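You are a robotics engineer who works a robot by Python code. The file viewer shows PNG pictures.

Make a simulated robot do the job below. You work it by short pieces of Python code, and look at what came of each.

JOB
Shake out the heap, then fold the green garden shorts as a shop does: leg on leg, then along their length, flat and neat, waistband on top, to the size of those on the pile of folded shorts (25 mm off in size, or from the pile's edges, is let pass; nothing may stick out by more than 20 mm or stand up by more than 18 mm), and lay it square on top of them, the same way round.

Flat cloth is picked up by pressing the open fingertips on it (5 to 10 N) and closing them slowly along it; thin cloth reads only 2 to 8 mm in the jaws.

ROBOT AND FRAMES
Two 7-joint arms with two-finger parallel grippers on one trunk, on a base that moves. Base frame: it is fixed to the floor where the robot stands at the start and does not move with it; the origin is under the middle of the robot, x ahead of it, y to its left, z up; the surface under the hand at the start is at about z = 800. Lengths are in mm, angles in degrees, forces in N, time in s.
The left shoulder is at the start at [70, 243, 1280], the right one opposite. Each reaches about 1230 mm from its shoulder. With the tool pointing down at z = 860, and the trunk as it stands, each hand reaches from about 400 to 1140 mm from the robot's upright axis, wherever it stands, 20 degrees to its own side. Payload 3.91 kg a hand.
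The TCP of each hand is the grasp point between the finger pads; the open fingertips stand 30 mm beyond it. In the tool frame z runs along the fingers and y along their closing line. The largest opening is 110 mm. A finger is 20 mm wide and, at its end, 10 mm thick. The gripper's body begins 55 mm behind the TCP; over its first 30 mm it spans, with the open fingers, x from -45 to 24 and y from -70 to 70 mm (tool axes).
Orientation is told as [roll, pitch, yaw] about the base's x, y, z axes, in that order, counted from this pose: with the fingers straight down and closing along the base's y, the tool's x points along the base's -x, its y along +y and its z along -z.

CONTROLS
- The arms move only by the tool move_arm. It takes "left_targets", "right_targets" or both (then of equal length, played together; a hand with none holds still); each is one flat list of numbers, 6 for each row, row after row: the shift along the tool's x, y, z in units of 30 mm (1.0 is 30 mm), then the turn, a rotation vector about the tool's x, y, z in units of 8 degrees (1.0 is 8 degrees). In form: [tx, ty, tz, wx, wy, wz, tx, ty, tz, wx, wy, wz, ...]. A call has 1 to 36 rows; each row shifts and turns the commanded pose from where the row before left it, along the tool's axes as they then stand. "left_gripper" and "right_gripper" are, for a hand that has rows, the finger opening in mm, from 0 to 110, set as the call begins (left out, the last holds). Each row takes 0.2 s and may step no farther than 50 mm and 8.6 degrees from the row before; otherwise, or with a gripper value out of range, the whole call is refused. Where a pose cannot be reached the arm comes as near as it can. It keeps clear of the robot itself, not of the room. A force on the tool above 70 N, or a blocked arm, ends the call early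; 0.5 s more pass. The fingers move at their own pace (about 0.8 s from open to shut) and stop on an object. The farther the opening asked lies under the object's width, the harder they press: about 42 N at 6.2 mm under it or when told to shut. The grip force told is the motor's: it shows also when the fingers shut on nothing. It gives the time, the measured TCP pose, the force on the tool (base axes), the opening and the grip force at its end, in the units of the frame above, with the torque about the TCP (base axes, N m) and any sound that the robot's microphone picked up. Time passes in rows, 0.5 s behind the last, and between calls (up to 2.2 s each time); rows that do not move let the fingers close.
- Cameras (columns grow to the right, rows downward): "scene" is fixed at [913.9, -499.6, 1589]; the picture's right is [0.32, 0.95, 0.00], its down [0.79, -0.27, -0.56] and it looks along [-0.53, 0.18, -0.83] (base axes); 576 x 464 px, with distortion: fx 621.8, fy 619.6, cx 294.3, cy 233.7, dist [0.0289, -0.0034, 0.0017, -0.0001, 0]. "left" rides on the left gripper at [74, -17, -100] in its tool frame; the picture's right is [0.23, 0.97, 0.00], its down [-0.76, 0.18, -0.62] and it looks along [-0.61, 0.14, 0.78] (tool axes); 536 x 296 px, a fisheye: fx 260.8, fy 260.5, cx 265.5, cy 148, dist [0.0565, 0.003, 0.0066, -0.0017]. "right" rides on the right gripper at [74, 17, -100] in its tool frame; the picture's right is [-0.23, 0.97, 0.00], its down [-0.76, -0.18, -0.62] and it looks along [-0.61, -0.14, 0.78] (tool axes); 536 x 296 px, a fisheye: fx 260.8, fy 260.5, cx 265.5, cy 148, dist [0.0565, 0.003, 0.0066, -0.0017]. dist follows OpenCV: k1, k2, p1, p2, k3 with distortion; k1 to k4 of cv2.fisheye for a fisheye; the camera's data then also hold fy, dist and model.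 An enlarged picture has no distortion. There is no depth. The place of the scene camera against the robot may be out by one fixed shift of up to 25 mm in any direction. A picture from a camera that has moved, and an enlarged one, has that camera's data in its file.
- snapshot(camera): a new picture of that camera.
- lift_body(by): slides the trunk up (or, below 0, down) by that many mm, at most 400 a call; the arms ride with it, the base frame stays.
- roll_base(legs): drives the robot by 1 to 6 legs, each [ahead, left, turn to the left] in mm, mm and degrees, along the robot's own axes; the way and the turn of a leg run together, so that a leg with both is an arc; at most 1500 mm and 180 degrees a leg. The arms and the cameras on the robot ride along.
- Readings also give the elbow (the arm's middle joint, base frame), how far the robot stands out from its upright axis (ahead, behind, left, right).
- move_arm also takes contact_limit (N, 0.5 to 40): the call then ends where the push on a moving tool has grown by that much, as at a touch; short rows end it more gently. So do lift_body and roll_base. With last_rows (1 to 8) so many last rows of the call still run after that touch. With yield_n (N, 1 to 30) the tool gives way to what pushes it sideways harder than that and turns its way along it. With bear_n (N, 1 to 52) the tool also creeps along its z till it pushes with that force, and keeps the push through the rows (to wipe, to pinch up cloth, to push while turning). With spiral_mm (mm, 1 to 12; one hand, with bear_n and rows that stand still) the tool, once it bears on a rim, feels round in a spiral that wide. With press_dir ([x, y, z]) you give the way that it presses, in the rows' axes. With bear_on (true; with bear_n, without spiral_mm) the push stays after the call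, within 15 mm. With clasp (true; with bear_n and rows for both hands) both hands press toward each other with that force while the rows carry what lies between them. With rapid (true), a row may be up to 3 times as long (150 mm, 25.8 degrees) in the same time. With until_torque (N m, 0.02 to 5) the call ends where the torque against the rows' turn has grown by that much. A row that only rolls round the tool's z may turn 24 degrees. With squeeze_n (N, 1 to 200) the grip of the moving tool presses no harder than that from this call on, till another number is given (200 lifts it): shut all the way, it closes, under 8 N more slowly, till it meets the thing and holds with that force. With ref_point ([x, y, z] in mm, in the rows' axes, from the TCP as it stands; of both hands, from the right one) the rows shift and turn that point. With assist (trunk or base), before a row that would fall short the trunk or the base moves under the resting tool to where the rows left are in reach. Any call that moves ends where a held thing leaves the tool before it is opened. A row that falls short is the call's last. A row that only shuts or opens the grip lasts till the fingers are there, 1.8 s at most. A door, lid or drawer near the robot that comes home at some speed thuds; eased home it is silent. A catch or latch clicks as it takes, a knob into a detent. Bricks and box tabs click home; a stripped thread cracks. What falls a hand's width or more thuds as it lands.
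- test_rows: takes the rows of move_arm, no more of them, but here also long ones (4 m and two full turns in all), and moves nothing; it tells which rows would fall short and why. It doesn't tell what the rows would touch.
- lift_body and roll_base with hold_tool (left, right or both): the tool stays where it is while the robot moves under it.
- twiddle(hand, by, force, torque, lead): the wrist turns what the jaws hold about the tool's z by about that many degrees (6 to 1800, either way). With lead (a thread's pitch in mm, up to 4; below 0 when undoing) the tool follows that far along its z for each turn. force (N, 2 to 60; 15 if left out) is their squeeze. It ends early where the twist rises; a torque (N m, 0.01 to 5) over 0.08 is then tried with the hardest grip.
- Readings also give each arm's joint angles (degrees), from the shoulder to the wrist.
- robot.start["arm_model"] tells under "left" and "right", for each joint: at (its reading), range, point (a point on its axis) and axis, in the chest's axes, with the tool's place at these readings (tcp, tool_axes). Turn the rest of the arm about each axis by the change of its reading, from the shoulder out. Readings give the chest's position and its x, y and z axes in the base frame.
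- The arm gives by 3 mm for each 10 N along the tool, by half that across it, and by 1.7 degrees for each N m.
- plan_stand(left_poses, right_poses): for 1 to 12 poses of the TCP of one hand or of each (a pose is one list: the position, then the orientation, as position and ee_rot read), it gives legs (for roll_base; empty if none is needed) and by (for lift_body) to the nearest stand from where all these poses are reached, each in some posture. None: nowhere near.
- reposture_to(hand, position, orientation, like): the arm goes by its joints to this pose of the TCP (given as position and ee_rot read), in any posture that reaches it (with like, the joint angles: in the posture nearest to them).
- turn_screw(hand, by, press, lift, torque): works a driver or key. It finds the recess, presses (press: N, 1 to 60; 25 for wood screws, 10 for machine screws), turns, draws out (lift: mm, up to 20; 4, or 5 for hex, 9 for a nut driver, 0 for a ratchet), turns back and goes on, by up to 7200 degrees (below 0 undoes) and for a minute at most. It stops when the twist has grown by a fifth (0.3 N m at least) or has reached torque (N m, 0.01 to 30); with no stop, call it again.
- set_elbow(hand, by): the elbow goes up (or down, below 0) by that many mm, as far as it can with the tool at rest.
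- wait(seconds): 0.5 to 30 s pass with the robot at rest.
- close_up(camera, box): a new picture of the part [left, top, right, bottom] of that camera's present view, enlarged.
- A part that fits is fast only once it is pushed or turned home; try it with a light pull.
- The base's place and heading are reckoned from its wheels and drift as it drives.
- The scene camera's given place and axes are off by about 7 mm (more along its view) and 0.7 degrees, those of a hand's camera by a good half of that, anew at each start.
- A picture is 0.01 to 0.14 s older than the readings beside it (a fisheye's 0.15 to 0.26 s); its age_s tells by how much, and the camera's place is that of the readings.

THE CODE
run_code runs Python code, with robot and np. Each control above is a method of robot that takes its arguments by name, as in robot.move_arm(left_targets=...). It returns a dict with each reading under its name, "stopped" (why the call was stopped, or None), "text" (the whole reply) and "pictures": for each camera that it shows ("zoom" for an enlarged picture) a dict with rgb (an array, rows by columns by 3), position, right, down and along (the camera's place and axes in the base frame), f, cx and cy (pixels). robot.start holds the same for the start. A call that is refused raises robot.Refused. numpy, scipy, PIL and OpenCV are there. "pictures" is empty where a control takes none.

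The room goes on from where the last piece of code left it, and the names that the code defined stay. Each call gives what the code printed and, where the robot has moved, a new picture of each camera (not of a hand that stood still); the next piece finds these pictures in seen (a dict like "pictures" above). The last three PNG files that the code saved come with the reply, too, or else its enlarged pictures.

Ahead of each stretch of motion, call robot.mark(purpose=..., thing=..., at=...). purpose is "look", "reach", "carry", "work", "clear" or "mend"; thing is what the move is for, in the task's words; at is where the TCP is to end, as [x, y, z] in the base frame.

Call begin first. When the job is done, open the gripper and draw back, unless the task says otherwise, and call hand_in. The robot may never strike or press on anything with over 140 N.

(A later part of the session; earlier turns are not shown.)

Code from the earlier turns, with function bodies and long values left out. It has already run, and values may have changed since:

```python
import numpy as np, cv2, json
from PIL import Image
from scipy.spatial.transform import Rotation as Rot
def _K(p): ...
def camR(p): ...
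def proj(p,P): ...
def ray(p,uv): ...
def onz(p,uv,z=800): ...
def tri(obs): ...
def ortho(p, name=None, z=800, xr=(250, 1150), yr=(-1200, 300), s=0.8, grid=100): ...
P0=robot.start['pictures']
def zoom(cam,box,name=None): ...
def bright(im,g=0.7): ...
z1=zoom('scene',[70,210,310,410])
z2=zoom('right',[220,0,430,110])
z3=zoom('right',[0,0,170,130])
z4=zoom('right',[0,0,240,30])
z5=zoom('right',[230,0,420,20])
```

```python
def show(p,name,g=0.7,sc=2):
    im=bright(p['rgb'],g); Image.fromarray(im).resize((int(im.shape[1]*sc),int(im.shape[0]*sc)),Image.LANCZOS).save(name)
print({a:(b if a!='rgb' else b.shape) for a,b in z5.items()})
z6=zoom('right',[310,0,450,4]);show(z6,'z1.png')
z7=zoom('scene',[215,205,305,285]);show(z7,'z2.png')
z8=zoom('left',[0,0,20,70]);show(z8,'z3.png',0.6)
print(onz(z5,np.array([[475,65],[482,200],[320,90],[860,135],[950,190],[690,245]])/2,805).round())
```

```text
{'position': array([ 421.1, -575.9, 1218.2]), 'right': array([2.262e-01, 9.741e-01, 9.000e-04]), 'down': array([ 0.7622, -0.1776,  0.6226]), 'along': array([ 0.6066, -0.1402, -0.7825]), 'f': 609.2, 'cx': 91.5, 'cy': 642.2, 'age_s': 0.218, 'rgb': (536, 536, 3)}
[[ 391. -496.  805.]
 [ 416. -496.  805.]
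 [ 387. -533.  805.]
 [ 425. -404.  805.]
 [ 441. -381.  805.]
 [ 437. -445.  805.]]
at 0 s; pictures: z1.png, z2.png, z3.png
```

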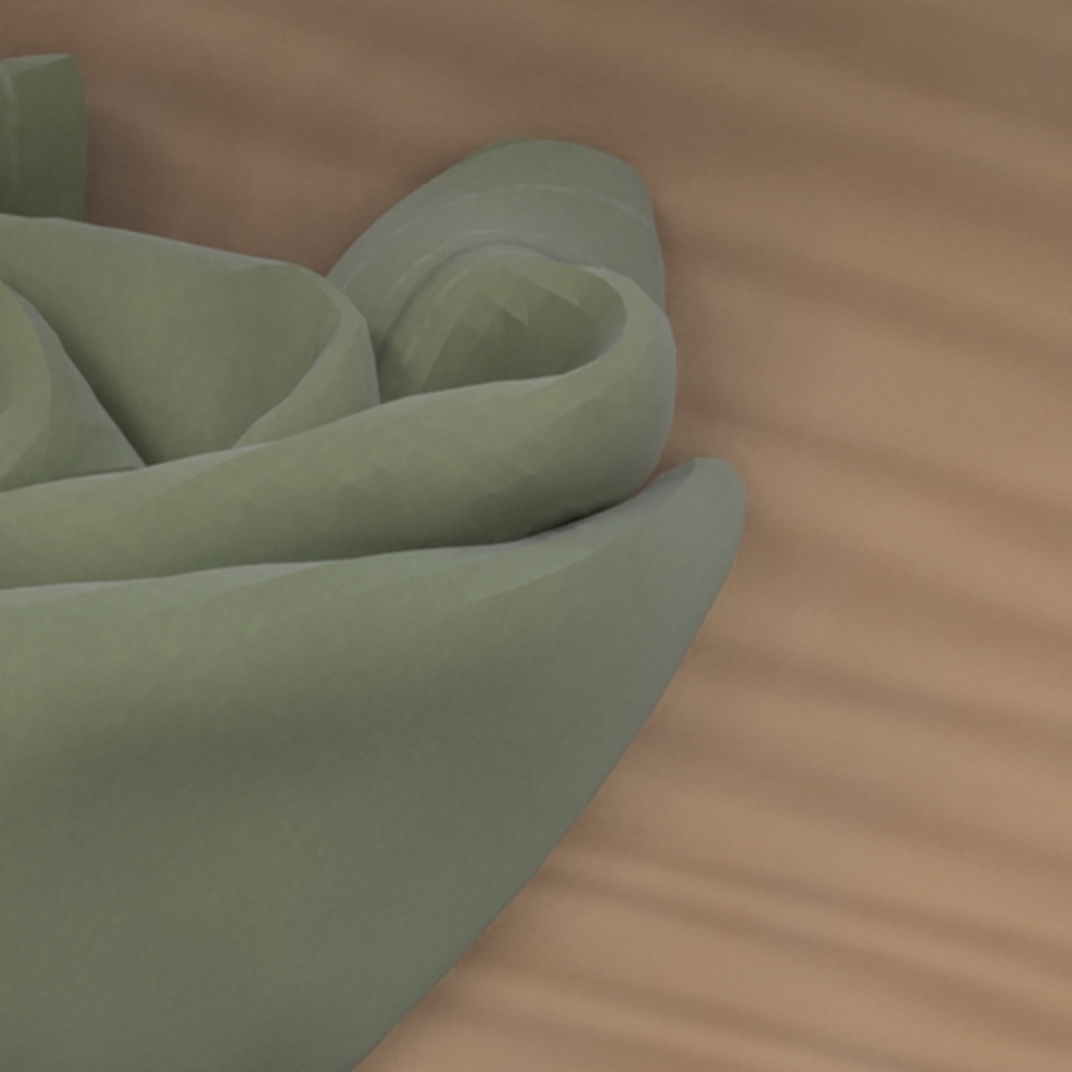

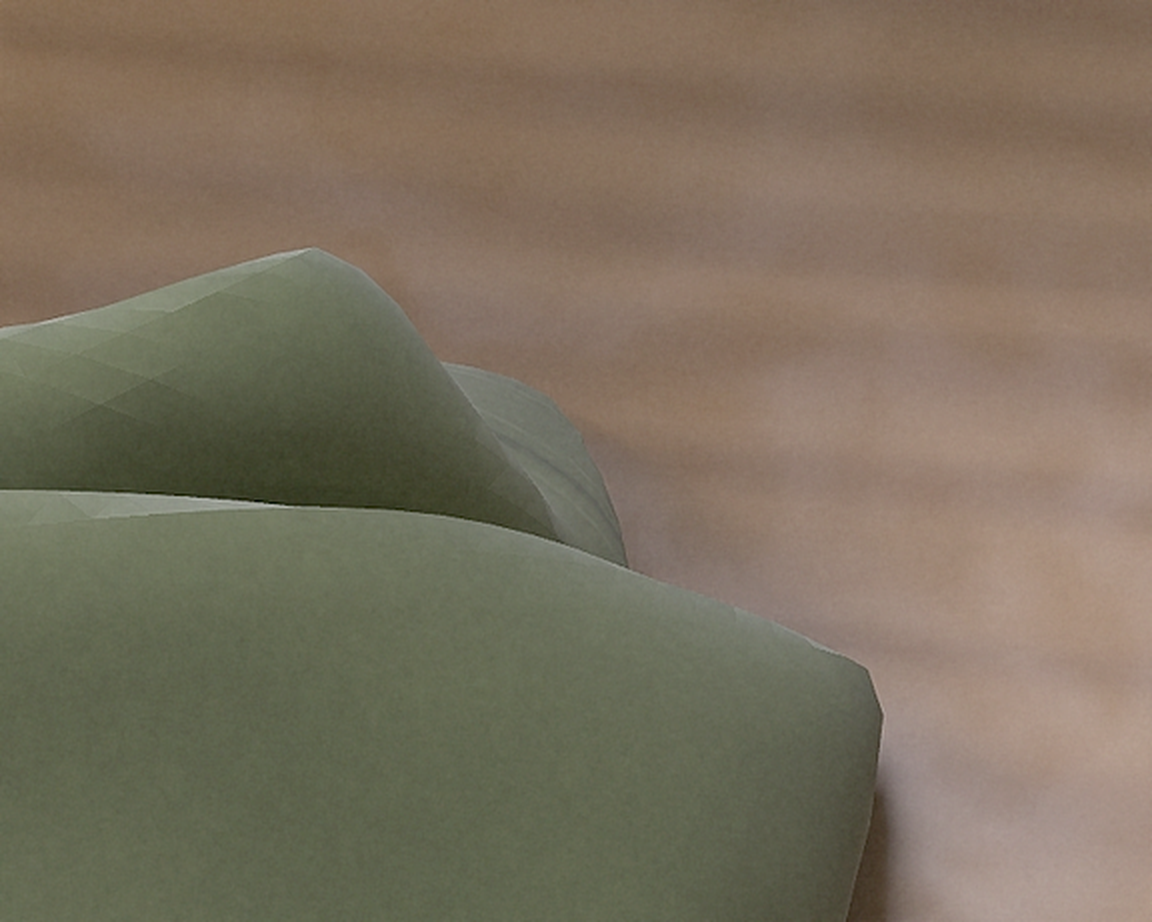

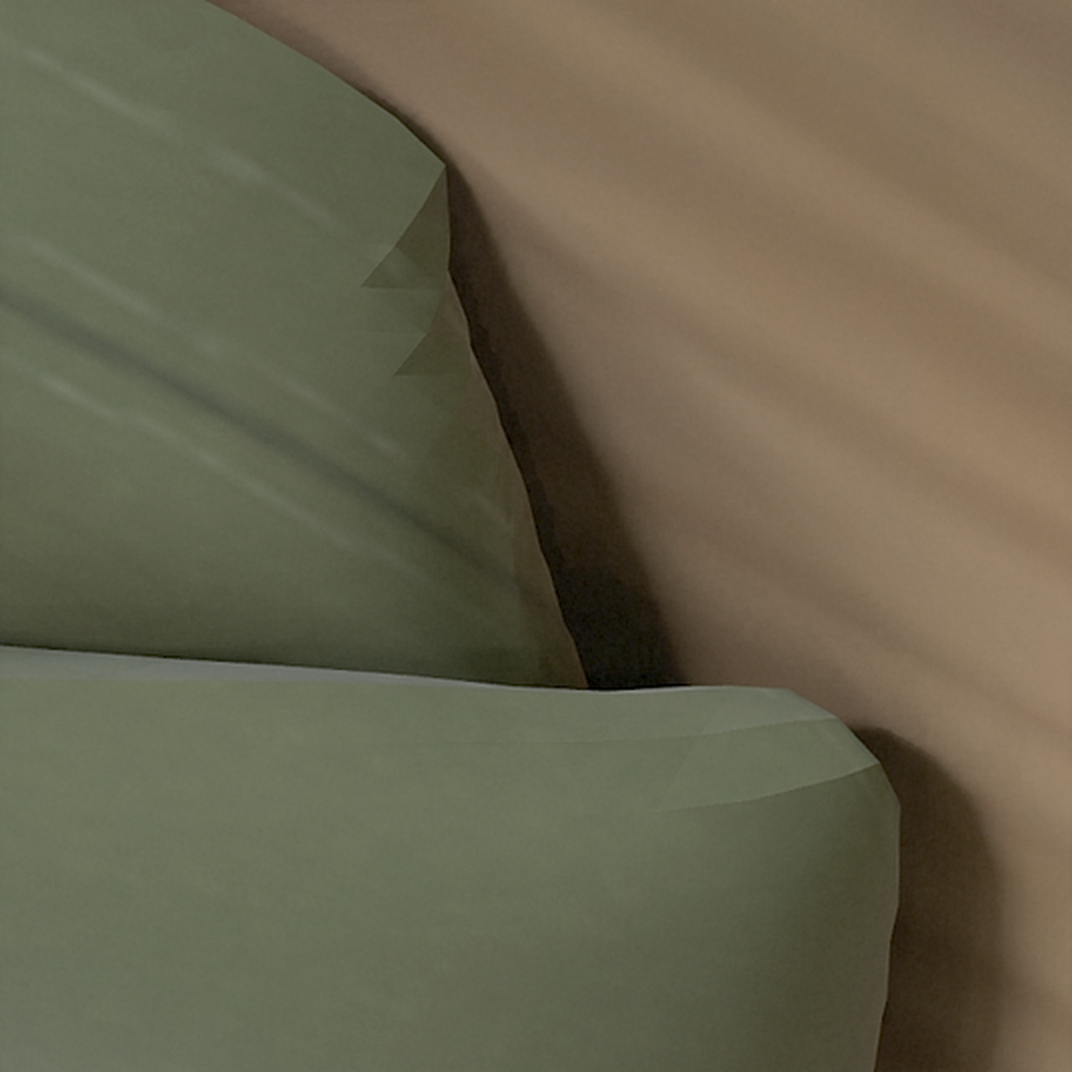

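```python
z9=zoom('left',[0,0,10,150]);show(z9,'z1.png',0.6)
print({a:(b if a!='rgb' else b.shape) for a,b in z9.items()})
z10=zoom('left',[0,0,4,100]);show(z10,'z2.png',0.6)
```

```text
{'position': array([ 371.1,  -34.8, 1100. ]), 'right': array([-2.289e-01,  9.734e-01,  4.000e-04]), 'down': array([0.7602, 0.1785, 0.6248]), 'along': array([ 0.608 ,  0.1434, -0.7808]), 'f': 578.6, 'cx': 1129.6, 'cy': 529.6, 'age_s': 0.176, 'rgb': (536, 536, 3)}
at 0 s; pictures: z1.png, z2.png
```

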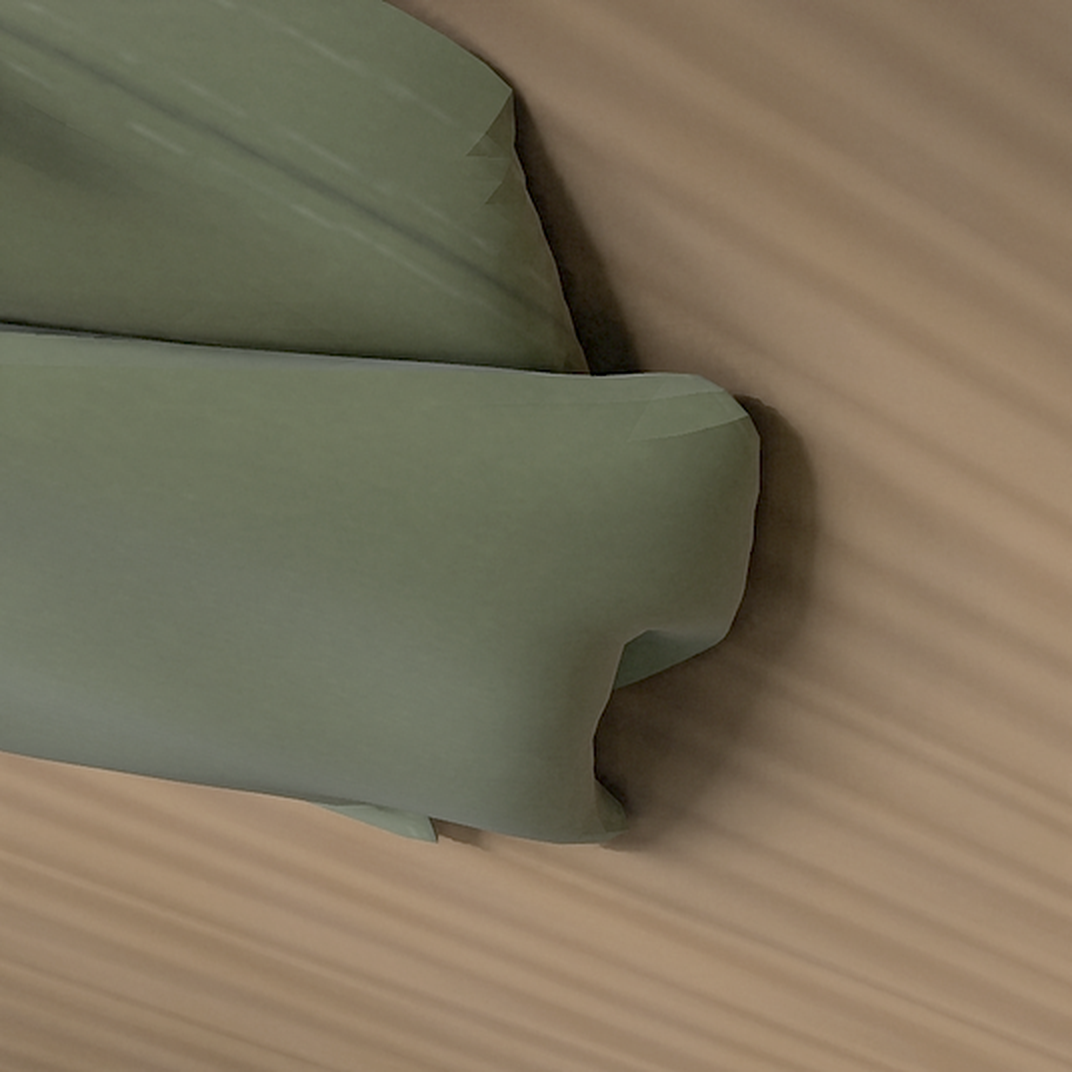

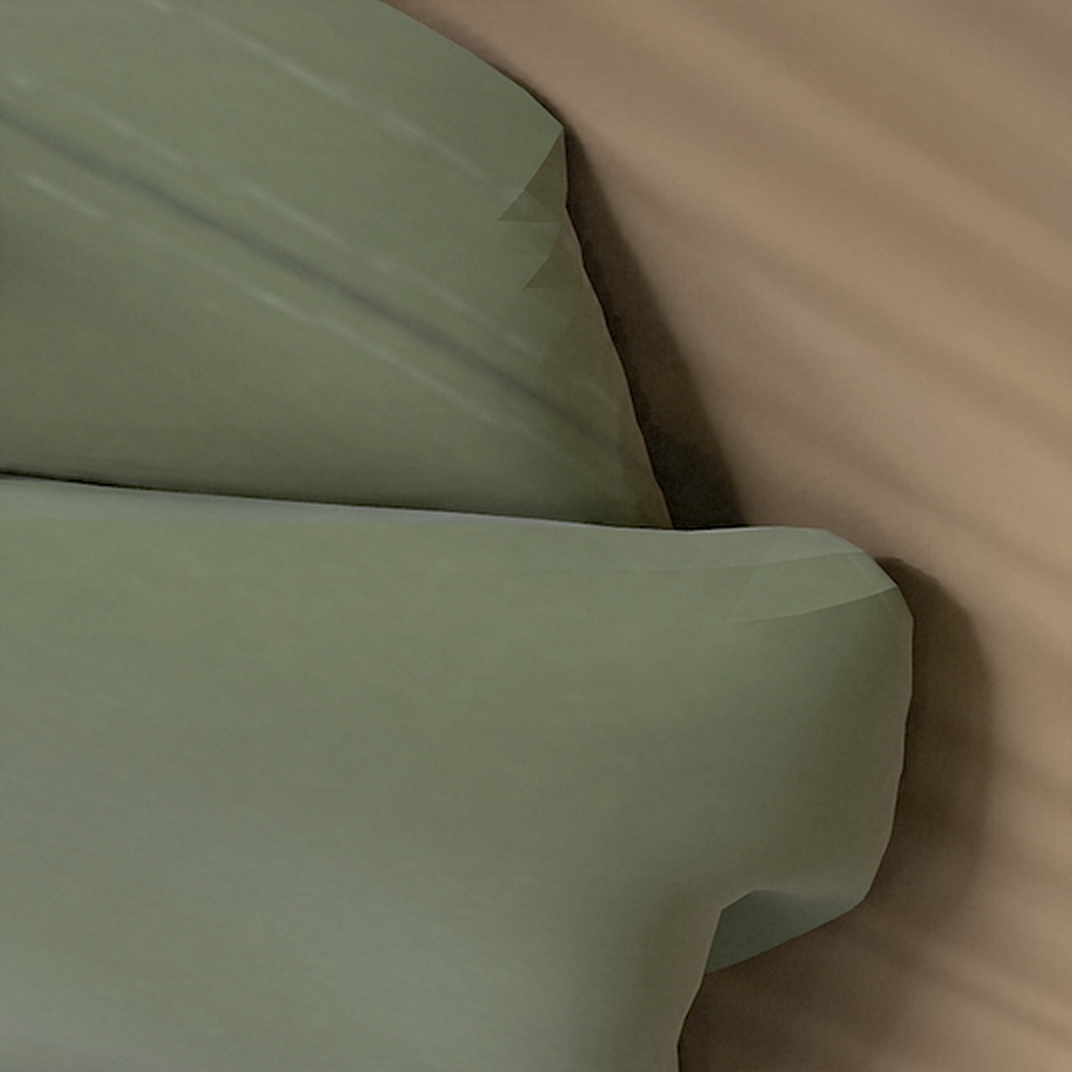

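```python
R0=np.diag([-1.,1,-1])
def Rof(rpy): return Rot.from_euler('xyz',rpy,degrees=True).as_matrix()@R0
def rpyof(R): return Rot.from_matrix(R@R0.T).as_euler('xyz',degrees=True)
last=dict(robot.start)
def pose(h,r=None):
    r=r or last
    return np.array(r[h+'_position'],float),Rof(r[h+'_ee_rot'])
def tipcorners(h,r=None):
    r=r or last
    p,R=pose(h,r); w=r[h+'_gripper_width']/2
    return {(sx,sy):p+R@np.array([10*sx,sy*w,30]) for sx in(-1,1) for sy in(-1,1)}
def drawtips(p,name,hands=('left','right'),r=None,sc=2,g=0.7):
    im=np.array(Image.fromarray(bright(p['rgb'],g)).resize((p['rgb'].shape[1]*sc,p['rgb'].shape[0]*sc),Image.LANCZOS))
    for h in hands:
        for k,X in tipcorners(h,r).items():
            u=(proj(p,X)[0]+0.5)*sc-0.5
            if abs(u).max()<5000:
                cv2.circle(im,(int(u[0]),int(u[1])),4,(255,0,0),1);cv2.putText(im,f'{h[0]}{k}',(int(u[0])+5,int(u[1])),0,0.45,(255,255,0),1)
    Image.fromarray(im).save(name)
c1=zoom('scene',[60,120,180,216]);drawtips(c1,'z1.png')
c2=zoom('scene',[456,40,576,136]);drawtips(c2,'z2.png')
c3=zoom('right',[130,50,420,200]);drawtips(c3,'z3.png',['right'])
```

```text
at 0 s; pictures: z1.png, z2.png, z3.png
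```

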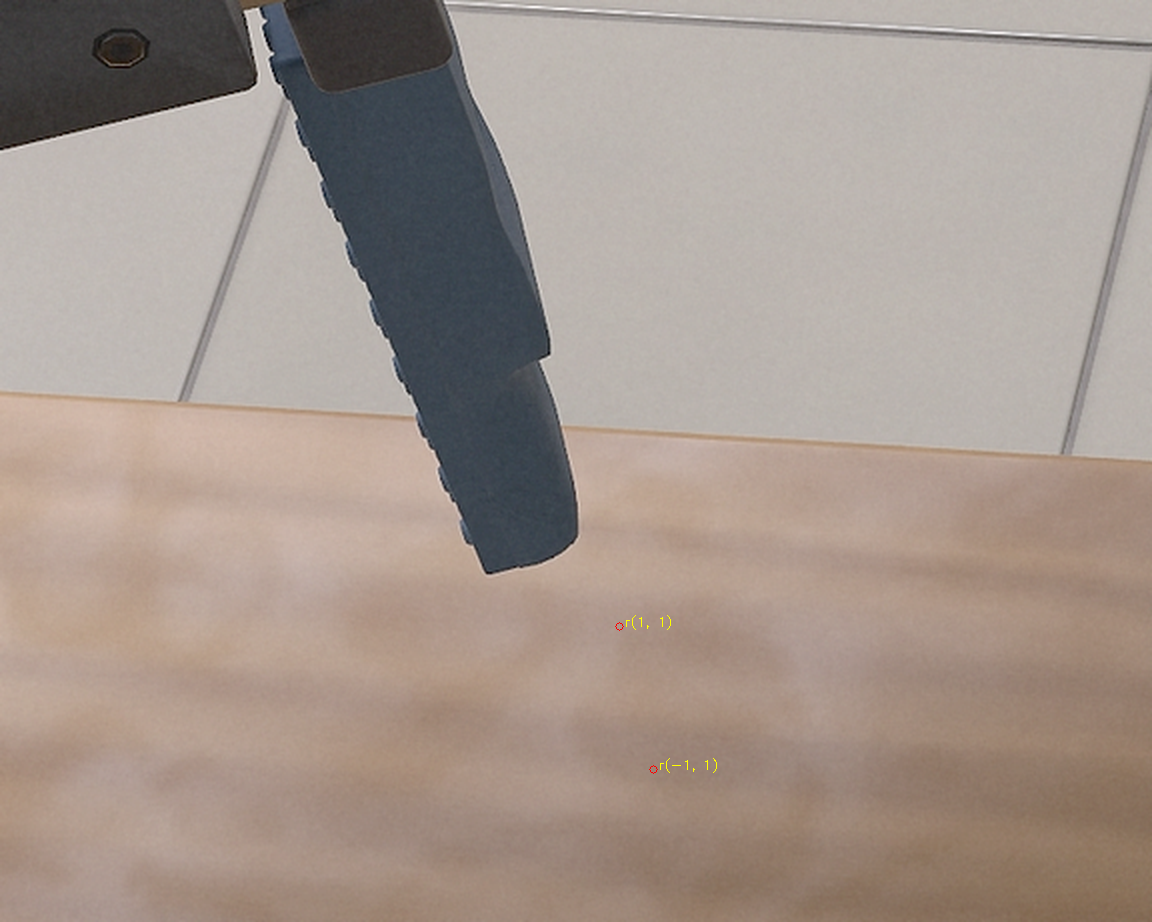

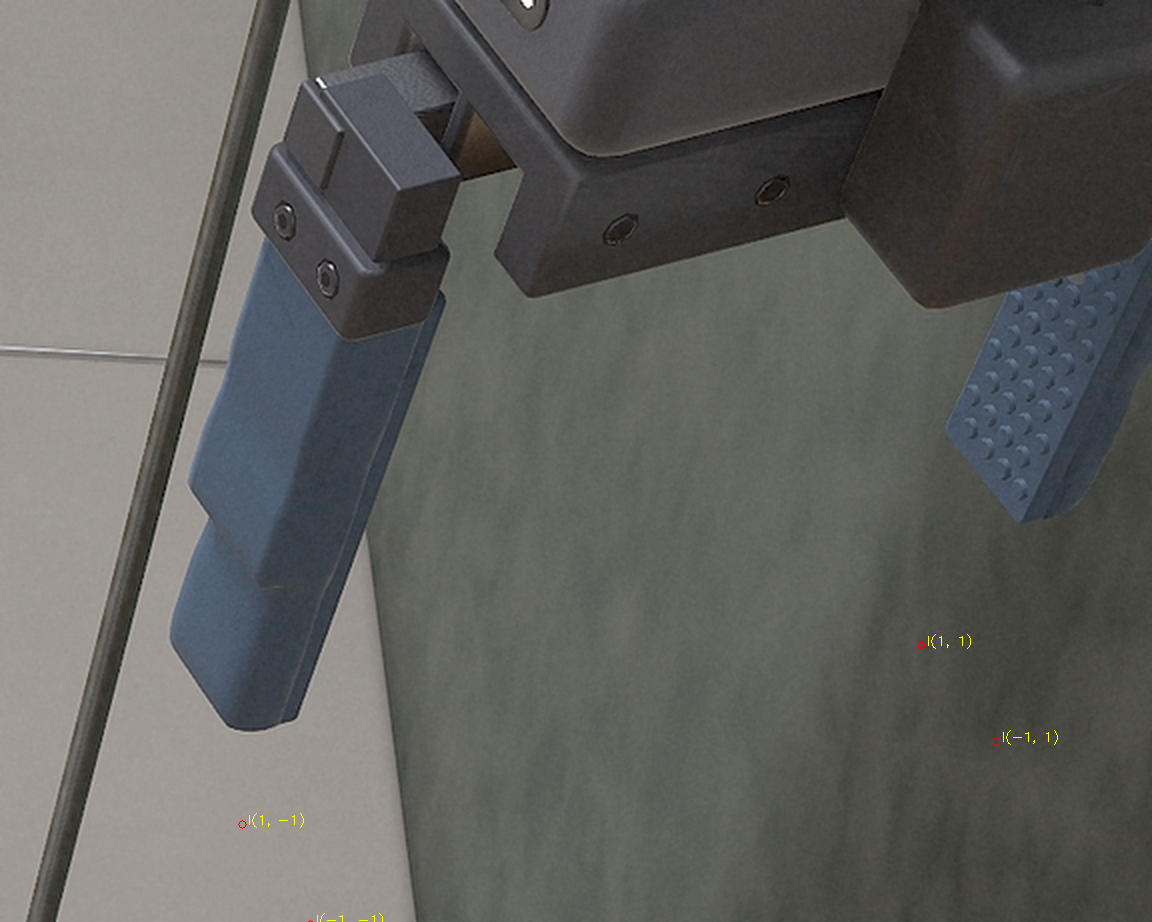

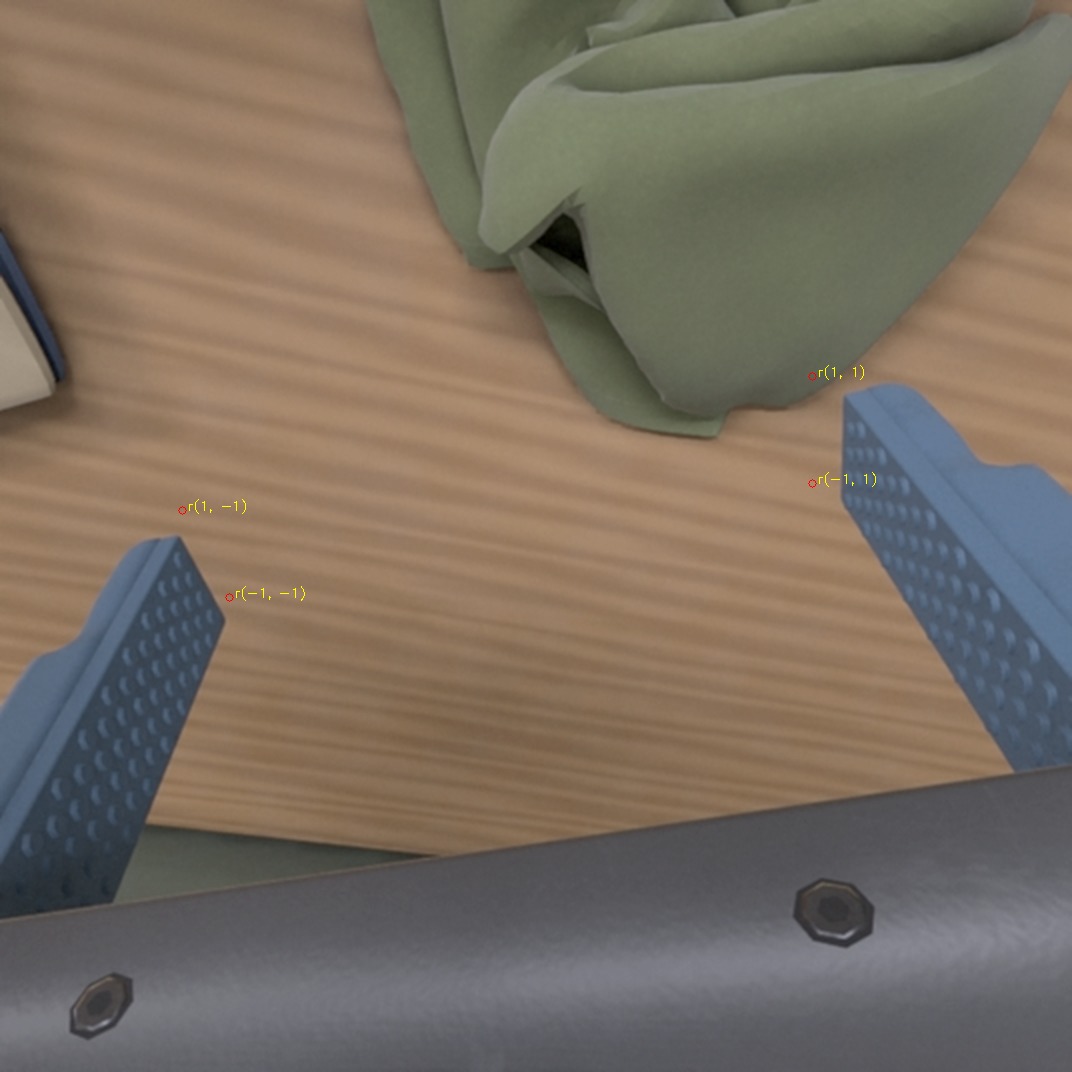

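```python
c4=zoom('left',[120,50,410,200]);drawtips(c4,'z3.png',['left'],g=0.55)
```

```text
at 0 s; pictures: z3.png
```

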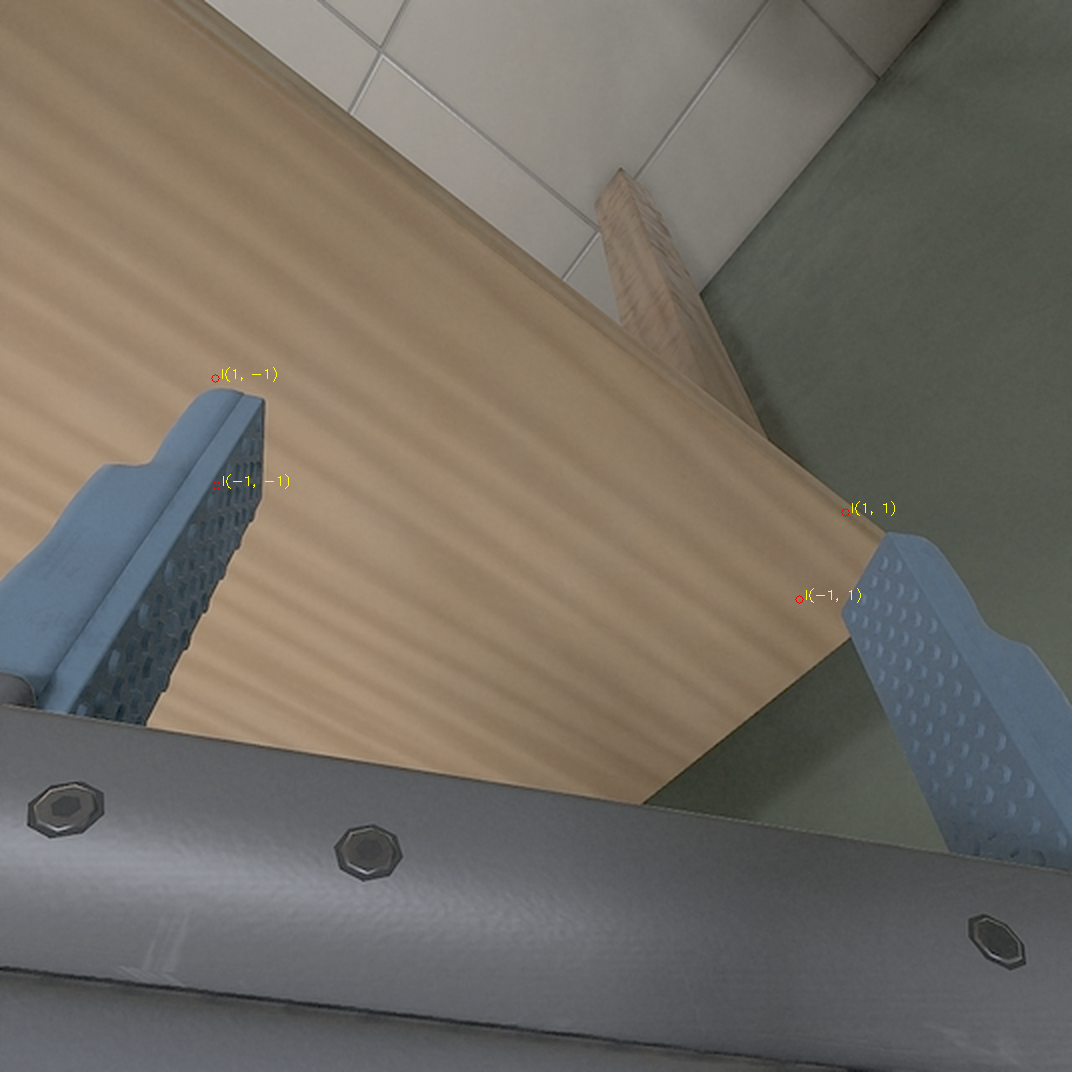

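```python
from scipy.optimize import least_squares
def px(u,v,sc=2): return np.array([(u+0.5)/sc-0.5,(v+0.5)/sc-0.5])
CAL={'scene':np.zeros(6),'left':np.zeros(6),'right':np.zeros(6)}
def corr(p,cam,c=None):
    c=CAL[cam] if c is None else c
    q=dict(p); Rc=camR(p); U,_,Vt=np.linalg.svd(Rc); Rc=U@Vt
    q['position']=np.asarray(p['position'],float)+Rc.T@c[:3]
    Rn=Rot.from_rotvec(np.radians(c[3:])).as_matrix()@Rc
    q['right'],q['down'],q['along']=Rn
    return q
tr=tipcorners('right',robot.start);tl=tipcorners('left',robot.start)
KN=[('right',c3,px(845,397),tr[1,1]),('right',c3,px(842,503),tr[-1,1]),('right',c3,px(179,537),tr[1,-1]),('right',c3,px(225,622),tr[-1,-1]),
('left',c4,px(265,400),tl[1,-1]),('left',c4,px(262,500),tl[-1,-1]),('left',c4,px(888,533),tl[1,1]),('left',c4,px(842,612),tl[-1,1]),
('scene',c1,px(487,573),tr[-1,1]),('scene',c2,px(298,718),tl[-1,-1]),('scene',c2,px(946,430),tl[1,1]),('scene',c2,px(1021,522),tl[-1,1])]
UN={'hemfar':[('scene',z1,px(667,846)),('right',z5,px(503,1012)),('left',z9,px(437,842))],
'hemr':[('scene',z1,px(206,610)),('right',z5,px(148,768))],
'A':[('scene',z1,px(492,107)),('right',z5,px(474,65))],
'crease':[('scene',z1,px(265,237)),('right',z5,px(310,650))]}
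def miss(q,uv,X):
    d=ray(q,uv)[0];v=X-q['position'];return v-d*(v@d)
def fit():
    names=list(UN);X0=[tri([(p,uv) for c,p,uv in UN[n]])[0] for n in names]
    def f(x):
        C={'scene':x[:6],'left':x[6:12],'right':x[12:18]};res=[]
        for c,p,uv,X in KN: res+=list(miss(corr(p,c,C[c]),uv,X)/(0.5 if c!='scene' else 1.0))
        for i,n in enumerate(names):
            for c,p,uv in UN[n]: res+=list(miss(corr(p,c,C[c]),uv,x[18+3*i:21+3*i])/1.0)
        res+=list(x[:3]/15)+list(x[3:6]/0.5)
        for k in(6,12): res+=list(x[k:k+3]/4)+list(x[k+3:k+6]/0.35)
        return np.array(res)
    r=least_squares(f,np.r_[np.zeros(18),np.ravel(X0)])
    CAL['scene'],CAL['left'],CAL['right']=r.x[:6],r.x[6:12],r.x[12:18]
    print({k:v.round(2) for k,v in CAL.items()},'cost',r.cost)
    out={n:r.x[18+3*i:21+3*i].round(1) for i,n in enumerate(names)};print(out);return r
r=fit();print(r.fun.round(1))
print('B',tri([(corr(z10,'left'),px(565,125)),(corr(z6,'right'),px(648,185))]),tri([(corr(z10,'left'),px(565,125)),(corr(z7,'scene'),px(555,400))]))
print(onz(corr(P0['scene'],'scene'),[[0,159],[575,190]],800), onz(corr(c4,'left'),[px(205,0),px(888,533)],800))
```

```text
{'scene': array([10.38, 12.58, 27.31,  0.66,  0.11, -0.32]), 'left': array([-7.1 , -2.72, -0.42, -0.09,  0.3 , -0.02]), 'right': array([-2.39, -4.87,  7.36, -0.03, -0.15, -0.05])} cost 14.95415161102509
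{'hemfar': array([ 637.6, -508.8,  807.1]), 'hemr': array([ 528.3, -613.8,  805.3]), 'A': array([ 392.1, -500.6,  811. ]), 'crease': array([ 483.7, -563.6,  913.4])}
[-0.7 -0.2 -0.4  0.8 -0.5  0.3 -0.9  0.  -0.5  0.8  0.6  0.2 -0.6  0.
 -0.3  0.9  0.3  0.5 -1.3 -0.  -0.7  1.1 -0.5  0.4 -0.3 -0.1  0.2  0.5
  1.   0.3 -0.6 -0.6 -0.   0.1 -0.3 -0.4  0.2 -0.6 -0.1 -0.   0.7  0.1
 -0.2 -0.1 -0.  -0.1  0.6 -0.1  0.1 -0.6  0.1  0.1 -0.3 -0.1 -0.1  0.3
  0.1 -0.1  0.3  0.   0.1 -0.3 -0.   0.7  0.8  1.8  1.3  0.2 -0.6 -1.8
 -0.7 -0.1 -0.3  0.9 -0.1 -0.6 -1.2  1.8 -0.1 -0.4 -0.1]
B (array([ 439.5, -383.7,  799.1]), [2.2, 2.2]) (array([ 439.6, -384. ,  801. ]), [2.6, 2.6])
[[ 158.83239516 -725.12431167  800.        ]
 [ 506.39728109   95.63375135  800.        ]] [[ 402.51192486 -133.42023602  800.        ]
 [ 522.08064184  141.22368829  800.        ]]
at 0 s; pictures: none, as the robot has not moved
```

```python
def dens(pts,n=30):
    pts=np.array(pts,float);return np.vstack([np.linspace(a,b,n,endpoint=False) for a,b in zip(pts[:-1],pts[1:])]+[pts[-1:]])
def curve(p1,c1_,p2,c2_):
    D=dens(c2_)
    for a in c1_:
        best=min((tri([(p1,px(*a)),(p2,px(*b))]) for b in D),key=lambda t:t[1][0]);print(a,best)
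L9=corr(z9,'left');R6=corr(z6,'right');R5=corr(z5,'right');S1=corr(z1,'scene')
print('edge');curve(L9,[(385,0),(450,40),(513,92)],R6,[(330,275),(450,170),(530,140),(600,150),(648,185),(655,210)])
print('stitch');curve(L9,[(230,0),(300,35),(380,80),(450,125)],R6,[(400,220),(470,192),(530,186),(600,195),(650,225)])
print('groove');curve(L9,[(0,30),(150,100),(300,175),(400,225)],R6,[(385,340),(420,280),(470,245),(520,243),(570,265),(640,310)])
print('seam');curve(L9,[(515,150),(550,250),(585,365)],R6,[(648,185),(660,260),(668,320)])
print('heap ridge 2');print(tri([(S1,px(790,78)),(R5,px(935,255))]))
print('heap ridge 1 tip');print(tri([(S1,px(1015,248)),(R5,px(1020,405))]))
print('left lobe');curve(S1,[(170,150),(220,117),(290,107),(350,120)],R5,[(20,130),(70,55),(110,45),(160,65),(260,135),(340,200),(440,270)])
print('A side');curve(S1,[(492,107),(440,113),(400,122)],R5,[(474,65),(400,70),(320,88),(265,130)])
print('mid ridge');curve(S1,[(470,132),(520,128),(580,128)],R5,[(350,197),(470,202),(600,232),(680,250)])
ortho(R5,'z1.png',z=810,xr=(340,680),yr=(-680,-320),s=3,grid=20)
```

```text
edge
(385, 0) (array([ 438.5, -437.6,  766.5]), [0.0, 0.0])
(450, 40) (array([ 435.3, -388. ,  801.5]), [0.1, 0.1])
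(513, 92) (array([ 441.9, -382.7,  800.4]), [0.1, 0.1])
stitch
(230, 0) (array([ 434.6, -405.9,  816.2]), [0.0, 0.0])
(300, 35) (array([ 437.8, -398.5,  815.3]), [0.0, 0.0])
(380, 80) (array([ 442.4, -391. ,  813.6]), [0.1, 0.1])
(450, 125) (array([ 445.9, -387.4,  809.8]), [2.4, 2.4])
groove
(0, 30) (array([ 442.9, -418.5,  838.4]), [0.0, 0.0])
(150, 100) (array([ 449.6, -407.2,  834.5]), [0.0, 0.0])
(300, 175) (array([ 456.8, -396.7,  829.2]), [1.3, 1.3])
(400, 225) (array([ 460.6, -392.7,  822.3]), [4.6, 4.6])
seam
(515, 150) (array([ 451.2, -382.6,  805.6]), [0.1, 0.1])
(550, 250) (array([ 463.8, -381.2,  810.2]), [3.6, 3.6])
(585, 365) (array([ 473.4, -380.8,  815.6]), [13.8, 13.8])
heap ridge 2
(array([ 447.9, -415.4,  864.2]), [0.7, 0.7])
heap ridge 1 tip
(array([ 490.5, -361.2,  805.4]), [0.3, 0.3])
left lobe
(170, 150) (array([ 373.2, -598.6,  808.3]), [0.0, 0.0])
(220, 117) (array([ 371.6, -580.8,  815.9]), [0.0, 0.0])
(290, 107) (array([ 391.5, -557.4,  838.7]), [0.0, 0.0])
(350, 120) (array([ 407.7, -540.7,  846.8]), [0.1, 0.1])
A side
(492, 107) (array([ 392.1, -500.6,  811. ]), [0.3, 0.3])
(440, 113) (array([ 389.5, -516.2,  811.9]), [0.0, 0.0])
(400, 122) (array([ 388.6, -528.5,  811.7]), [0.1, 0.1])
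mid ridge
(470, 132) (array([ 416.3, -508.3,  836.3]), [0.2, 0.2])
(520, 128) (array([ 423.2, -493.5,  841.5]), [0.1, 0.1])
(580, 128) (array([ 430.2, -476.6,  843.2]), [0.0, 0.0])
at 0 s; pictures: z1.png
```

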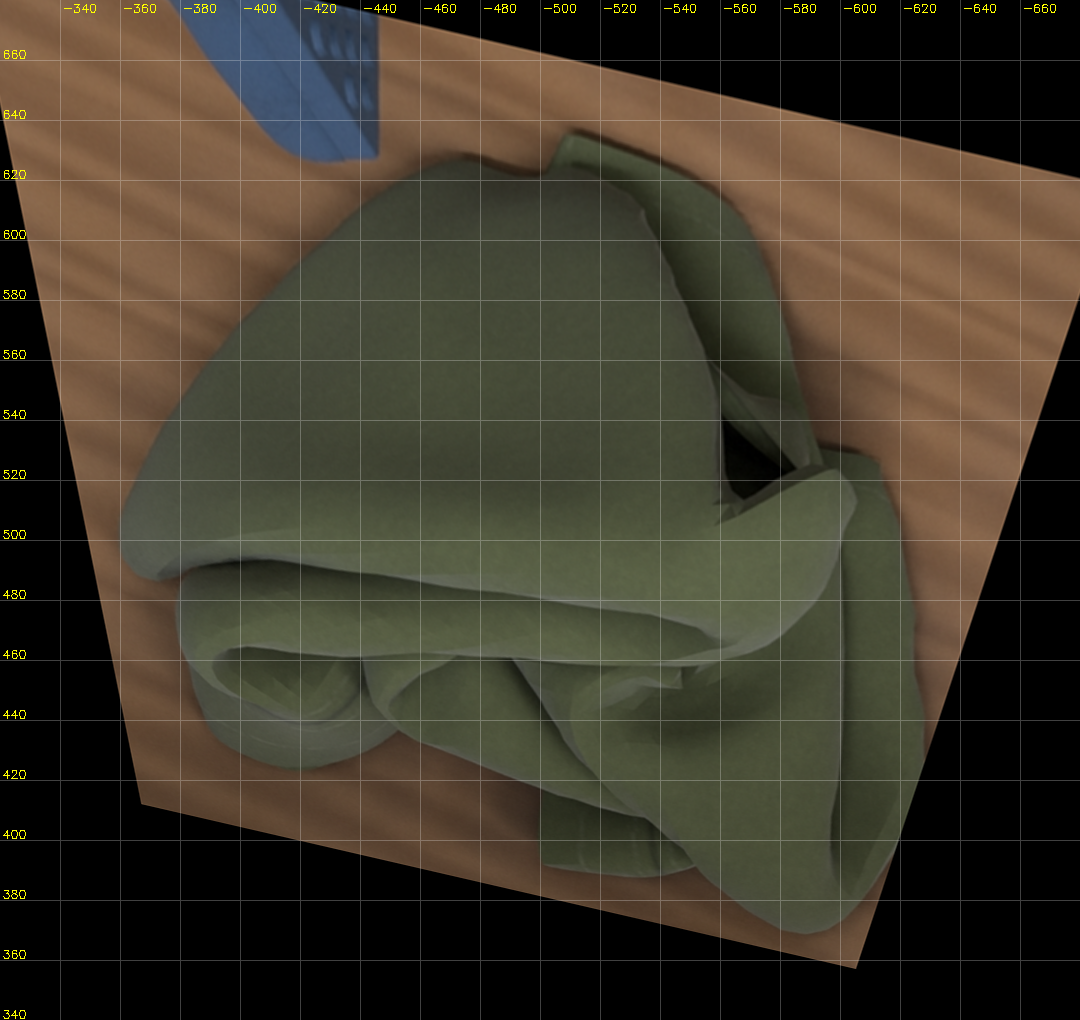

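```python
from scipy.interpolate import PchipInterpolator
TH=np.radians(-23.0); EN=np.array([np.cos(TH),np.sin(TH),0]); ET=np.array([-np.sin(TH),np.cos(TH),0])
def T(n,t,z): return n*EN+t*ET+np.array([0,0,z])
def nt(p): p=np.asarray(p,float); return np.stack([p[...,:2]@EN[:2],p[...,:2]@ET[:2]],-1)
def K(p,yaw,tilt=(0,0)): return np.r_[p,tilt[0],tilt[1],yaw].astype(float)
def KR(k): return Rot.from_rotvec(np.radians([k[3],k[4],0])).as_matrix()@Rot.from_euler('z',k[5],degrees=True).as_matrix()@R0
YAW={'left':0.,'right':0.}
def cur(h):
    p,R=pose(h); z=R[:,2]; ax=np.cross([0,0,-1.],z); s=np.linalg.norm(ax); a=np.arctan2(s,-z[2])
    tv=ax/s*a if s>1e-9 else np.zeros(3)
    M=Rot.from_rotvec(-tv).as_matrix()@R@R0.T; y=np.degrees(np.arctan2(M[1,0],M[0,0]))
    y+=360*np.round((YAW[h]-y)/360)
    return np.r_[p,np.degrees(tv[:2]),y]
def torows(ks):
    out=[]
    for a,b in zip(ks[:-1],ks[1:]):
        Ra,Rb=KR(a),KR(b)
        out+=list(Ra.T@(b[:3]-a[:3])/30)+list(np.degrees(Rot.from_matrix(Ra.T@Rb).as_rotvec())/8)
    return [float(v) for v in out]
def sample(paths,v=45,w=7.8,ease=(2,2),start=None,linear=False):
    hs=list(paths); A={h:np.vstack([(start or {}).get(h,cur(h))]+list(paths[h])) for h in hs}
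    seg=np.max([np.maximum(np.linalg.norm(np.diff(A[h][:,:3],axis=0),axis=1)/v,np.linalg.norm(np.diff(A[h][:,3:],axis=0),axis=1)/w) for h in hs],axis=0)+1e-3
    s=np.r_[0,np.cumsum(seg)]; ss=np.linspace(0,s[-1],1500)
    D={h:(np.stack([np.interp(ss,s,A[h][:,i]) for i in range(6)],1) if linear else PchipInterpolator(s,A[h])(ss)) for h in hs}
    c=np.max([np.maximum(np.linalg.norm(np.diff(D[h][:,:3],axis=0),axis=1)/v,np.linalg.norm(np.diff(D[h][:,3:],axis=0),axis=1)/w) for h in hs],axis=0)+1e-9
    c=np.r_[0,np.cumsum(c)]
    for n in range(1,200):
        wt=np.array([min(1,(i+1)/(ease[0]+1),(n-i)/(ease[1]+1)) for i in range(n)])
        if wt.sum()>=c[-1]: break
    u=np.r_[0,np.cumsum(wt)]/wt.sum()*c[-1]
    return {h:np.stack([np.interp(u,c,D[h][:,i]) for i in range(6)],1) for h in hs}
def brief(r):
    print('t',r['time'],'stopped:',r['stopped'])
    for h in('left','right'):
        if h+'_position' in r: print(' ',h,r[h+'_position'],r[h+'_ee_rot'],'F',r[h+'_contact_force'],'w',r[h+'_gripper_width'],'grip',r[h+'_finger_force'],'q',r.get(h+'_joint angles'),'elb',r.get(h+'_elbow'))
    ex=[l for l in r['text'].split('\n') if not any(l.startswith(k) for k in('left_','right_','time','trunk','robot x','stands','chest'))]
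    if ex: print('  ',ex)
def upd(r):
    global last
    last={**last,**r}; return r
def run(S,quiet=False,**kw):
    n=len(next(iter(S.values())))-1; parts=int(np.ceil(n/36)); b=np.linspace(0,n,parts+1).round().astype(int)
    for i in range(parts):
        a={h+'_targets':torows(S[h][b[i]:b[i+1]+1]) for h in S}
        r=upd(robot.move_arm(**a,**kw))
        for h in S: YAW[h]=S[h][b[i+1]][5]
        if r['stopped']: break
    if not quiet: print('rows',n);brief(r)
    return r
def go(left=None,right=None,v=45,w=7.8,ease=(2,2),linear=False,**kw):
    P={h:k for h,k in(('left',left),('right',right)) if k is not None}
    return run(sample(P,v,w,ease,linear=linear),**kw)
def test(left=None,right=None):
    a={h+'_targets':torows([cur(h)]+list(k)) for h,k in(('left',left),('right',right)) if k is not None}
    r=robot.test_rows(**a); print(r['text']); return r
Bp=np.array([437,-390,832.]);Ap=np.array([401,-514,832.])
L=[K(Bp+[0,0,120],0),K(Bp,0),K(Bp+[0,130,80],0),K(Bp+[0,130,80],0),K(T(680,60,1360),10),K(T(600,200,1340),55),K(T(565,230,1290),100),K(T(565,0,950),100),K(T(565,-290,835),100)]
Rr=[K([450,-650,1080],-90),K([420,-620,1050],-170),K(Ap+[0,0,100],-180),K(Ap,-180),K(T(680,-290,1360),-113),K(T(850,-50,1340),-68),K(T(915,230,1290),-23),K(T(915,0,950),-23),K(T(915,-290,835),-23)]
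test(L,Rr);
```

```text
left hand would fall short: row 9 (row 9: the arm would meet the robot's body; short by 28.0 mm and 0.0 degrees; no clear posture reaches the last pose from here; it does with the base -100.0 mm ahead and 0.0 to the left; it does with the tool turned by [-15.0, -3.0, 0.0] degrees about the base axes; with assist the robot looks for a place from which the rows are in reach)
at 0 s; pictures: scene
```

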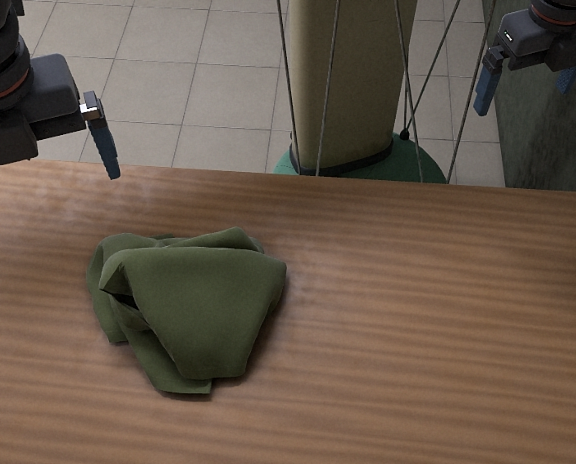

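```python
def virt(ks,st):
    # poses as they would be for the robot if it stood at st=(x,y,heading)
    b=last['robot x, y, heading']; d=b[2]-st[2]; Rz=Rot.from_euler('z',d,degrees=True).as_matrix(); o=[]
    for k in ks:
        p=Rz@(k[:3]-[st[0],st[1],0])+[b[0],b[1],0]; tv=Rz@[k[3],k[4],0]; o.append(np.r_[p,tv[:2],k[5]+d])
    return o
st=(*T(20,-270,0)[:2],-18)
print(st)
L=[K(Bp+[0,0,120],0),K(Bp,0),K(Bp+[0,130,80],0),K(Bp+[0,130,80],0),K(T(680,-40,1360),10),K(T(600,100,1340),55),K(T(565,150,1290),100),K(T(565,-80,950),100),K(T(565,-340,835),100)]
Rr=[K([350,-750,1080],-90),K([400,-620,1050],-170),K(Ap+[0,0,100],-180),K(Ap,-180),K(T(680,-390,1360),-113),K(T(850,-150,1340),-68),K(T(915,150,1290),-23),K(T(915,-80,950),-23),K(T(915,-340,835),-23)]
test(virt(L,st),virt(Rr,st));
# fold 1
L=[K(T(800,0,1000),-23),K(T(1040,100,1000),67),K(T(1040,100,830),67),K(T(755,100,1110),67),K(T(470,100,835),67),K(T(600,0,1000),20),K(T(735,-80,830),-23),K(T(735,-80,1150),-23)]
Rr=[K(T(700,-500,1000),-60),K(T(935,-330,1000),-113),K(T(935,-330,830),-113),K(T(755,-330,1010),-113),K(T(575,-330,835),-113),K(T(500,-250,1000),-160),K(T(505,-80,830),-203),K(T(505,-80,1150),-203)]
test(virt(L,st),virt(Rr,st));
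```

```text
(np.float64(-87.08730762305511), np.float64(-256.3509330019444), -18)
right hand would fall short: row 7 (row 7: the arm would meet the robot's body; short by 28.0 mm and 4.0 degrees; another posture of the arm reaches the last pose; with assist the robot looks for a place from which the rows are in reach)
every row is in reach
at 0 s; pictures: scene
```

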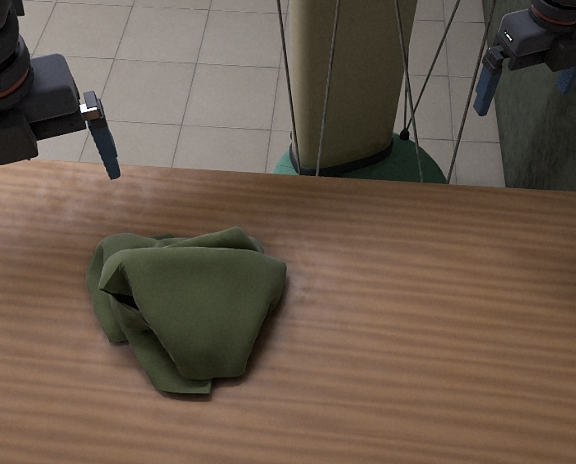

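```python
for hd in(-12,-8):
  st=(*T(20,-250,0)[:2],hd)
  L=[K(Bp+[0,0,120],0),K(Bp,0),K(Bp+[0,130,80],0),K(Bp+[0,130,80],0),K(T(680,-40,1360),10),K(T(600,100,1340),55),K(T(575,150,1290),90),K(T(565,-80,950),95),K(T(565,-330,835),95)]
  Rr=[K([350,-750,1080],-90),K([400,-620,1050],-170),K(Ap+[0,0,100],-180),K(Ap,-180),K(T(680,-390,1360),-113),K(T(850,-150,1340),-68),K(T(915,80,1290),-33),K(T(915,-110,950),-28),K(T(915,-360,835),-28)]
  test(virt(L,st),virt(Rr,st));
  L=[K(T(800,0,1000),-23),K(T(1060,70,1000),67),K(T(1060,70,830),67),K(T(765,100,1110),67),K(T(480,120,835),67)]
  Rr=[K(T(700,-500,1000),-60),K(T(925,-350,1000),-113),K(T(925,-350,830),-113),K(T(745,-335,1010),-113),K(T(565,-320,835),-113)]
  test(virt(L,st),virt(Rr,st));
```

```text
every row is in reach
left hand would fall short: row 3 (row 3: joint 3 at its end (1 is at the shoulder); short by 11.0 mm and 0.0 degrees; another posture of the arm reaches the last pose; with assist the robot looks for a place from which the rows are in reach)
every row is in reach
left hand would fall short: row 3 (row 3: the arm is stretched; short by 104.0 mm and 0.0 degrees; another posture of the arm reaches the last pose; with assist the robot looks for a place from which the rows are in reach)
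at 0 s; pictures: scene
```

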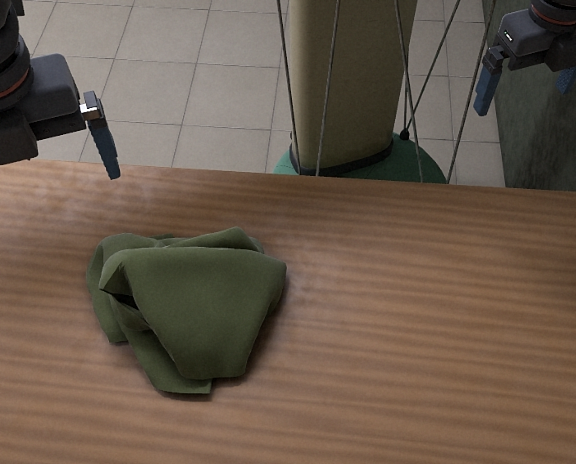

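```python
st=(*T(50,-240,0)[:2],-12);print(st)
L=[K(Bp+[0,0,120],0),K(Bp,0),K(Bp+[0,130,80],0),K(Bp+[0,130,80],0),K(T(680,-40,1360),10),K(T(600,100,1340),55),K(T(575,150,1290),90),K(T(565,-80,950),95),K(T(565,-330,835),95)]
Rr=[K([350,-750,1080],-90),K([400,-620,1050],-170),K(Ap+[0,0,100],-180),K(Ap,-180),K(T(680,-390,1360),-113),K(T(850,-150,1340),-68),K(T(915,80,1290),-33),K(T(915,-110,950),-28),K(T(915,-360,835),-28)]
t1=test(virt(L,st),virt(Rr,st))
if 'every row' in t1['text']:
    b=last['robot x, y, heading']
    robot.mark(purpose='reach',thing='green garden shorts',at=[385,-352,999])
    # arc: turn the chord back by half the turn
    d=Rot.from_euler('z',6,degrees=True).apply([st[0]-b[0],st[1]-b[1],0])
    r=upd(robot.roll_base(legs=[[float(d[0]),float(d[1]),-12.1]]));brief(r);print(r['robot x, y, heading'])
    YAW={'left':-12.,'right':-12.}
```

```text
(np.float64(-47.75022816480368), np.float64(-240.45772125304939), -12)
every row is in reach
t 2.9 stopped: None
  left [384.3, -357.3, 999.6] [0.2, 0.0, -12.0] F [-0.1, -0.2, 0.0] w 109.9 grip 0.0 q [135.3, -1.6, -142.3, 136.5, -80.3, 24.9, -71.1] elb [456.0, -144.0, 1643.0]
  right [312.1, -930.2, 1116.3] [0.2, 0.2, -12.1] F [-0.4, 0.0, -0.1] w 109.9 grip 0.0 q [51.6, 101.0, -52.1, 125.7, -84.6, 86.0, -153.2] elb [-185.0, -1013.0, 1344.0]
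[-48.6, -246.8, -12.2]
at 3 s; pictures: scene, right, left
```

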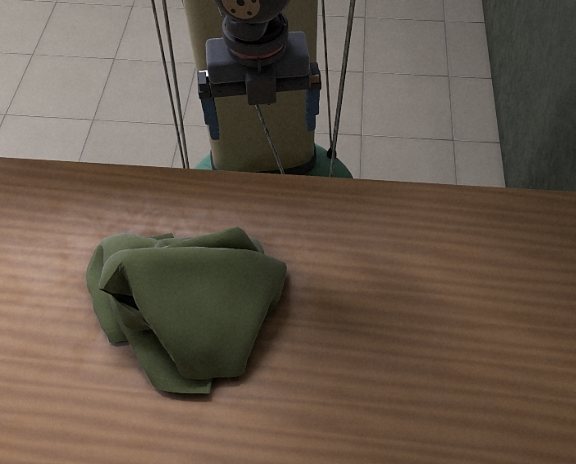

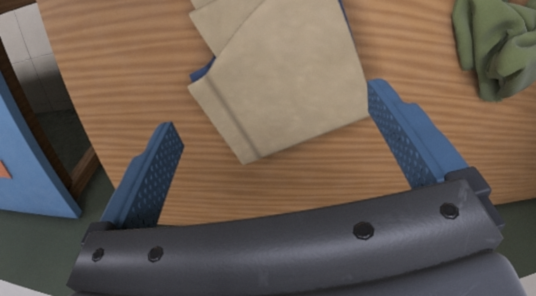

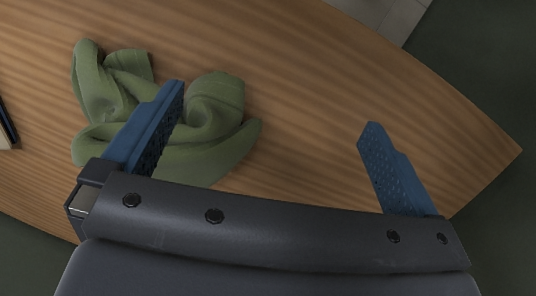

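```python
P1=dict(seen); r1=dict(last)
a1=zoom('left',[90,20,270,170]);show(a1,'z1.png',0.6)
a2=zoom('right',[160,0,400,120]);show(a2,'z2.png',0.9)
a3=zoom('scene',[185,60,335,180]);drawtips(corr(a3,'scene'),'z3.png')
print(a3['position'],P1['scene']['position'])
```

```text
[ 913.9 -499.6 1589. ] [ 913.9 -499.6 1589. ]
at 3 s; pictures: z1.png, z2.png, z3.png
```

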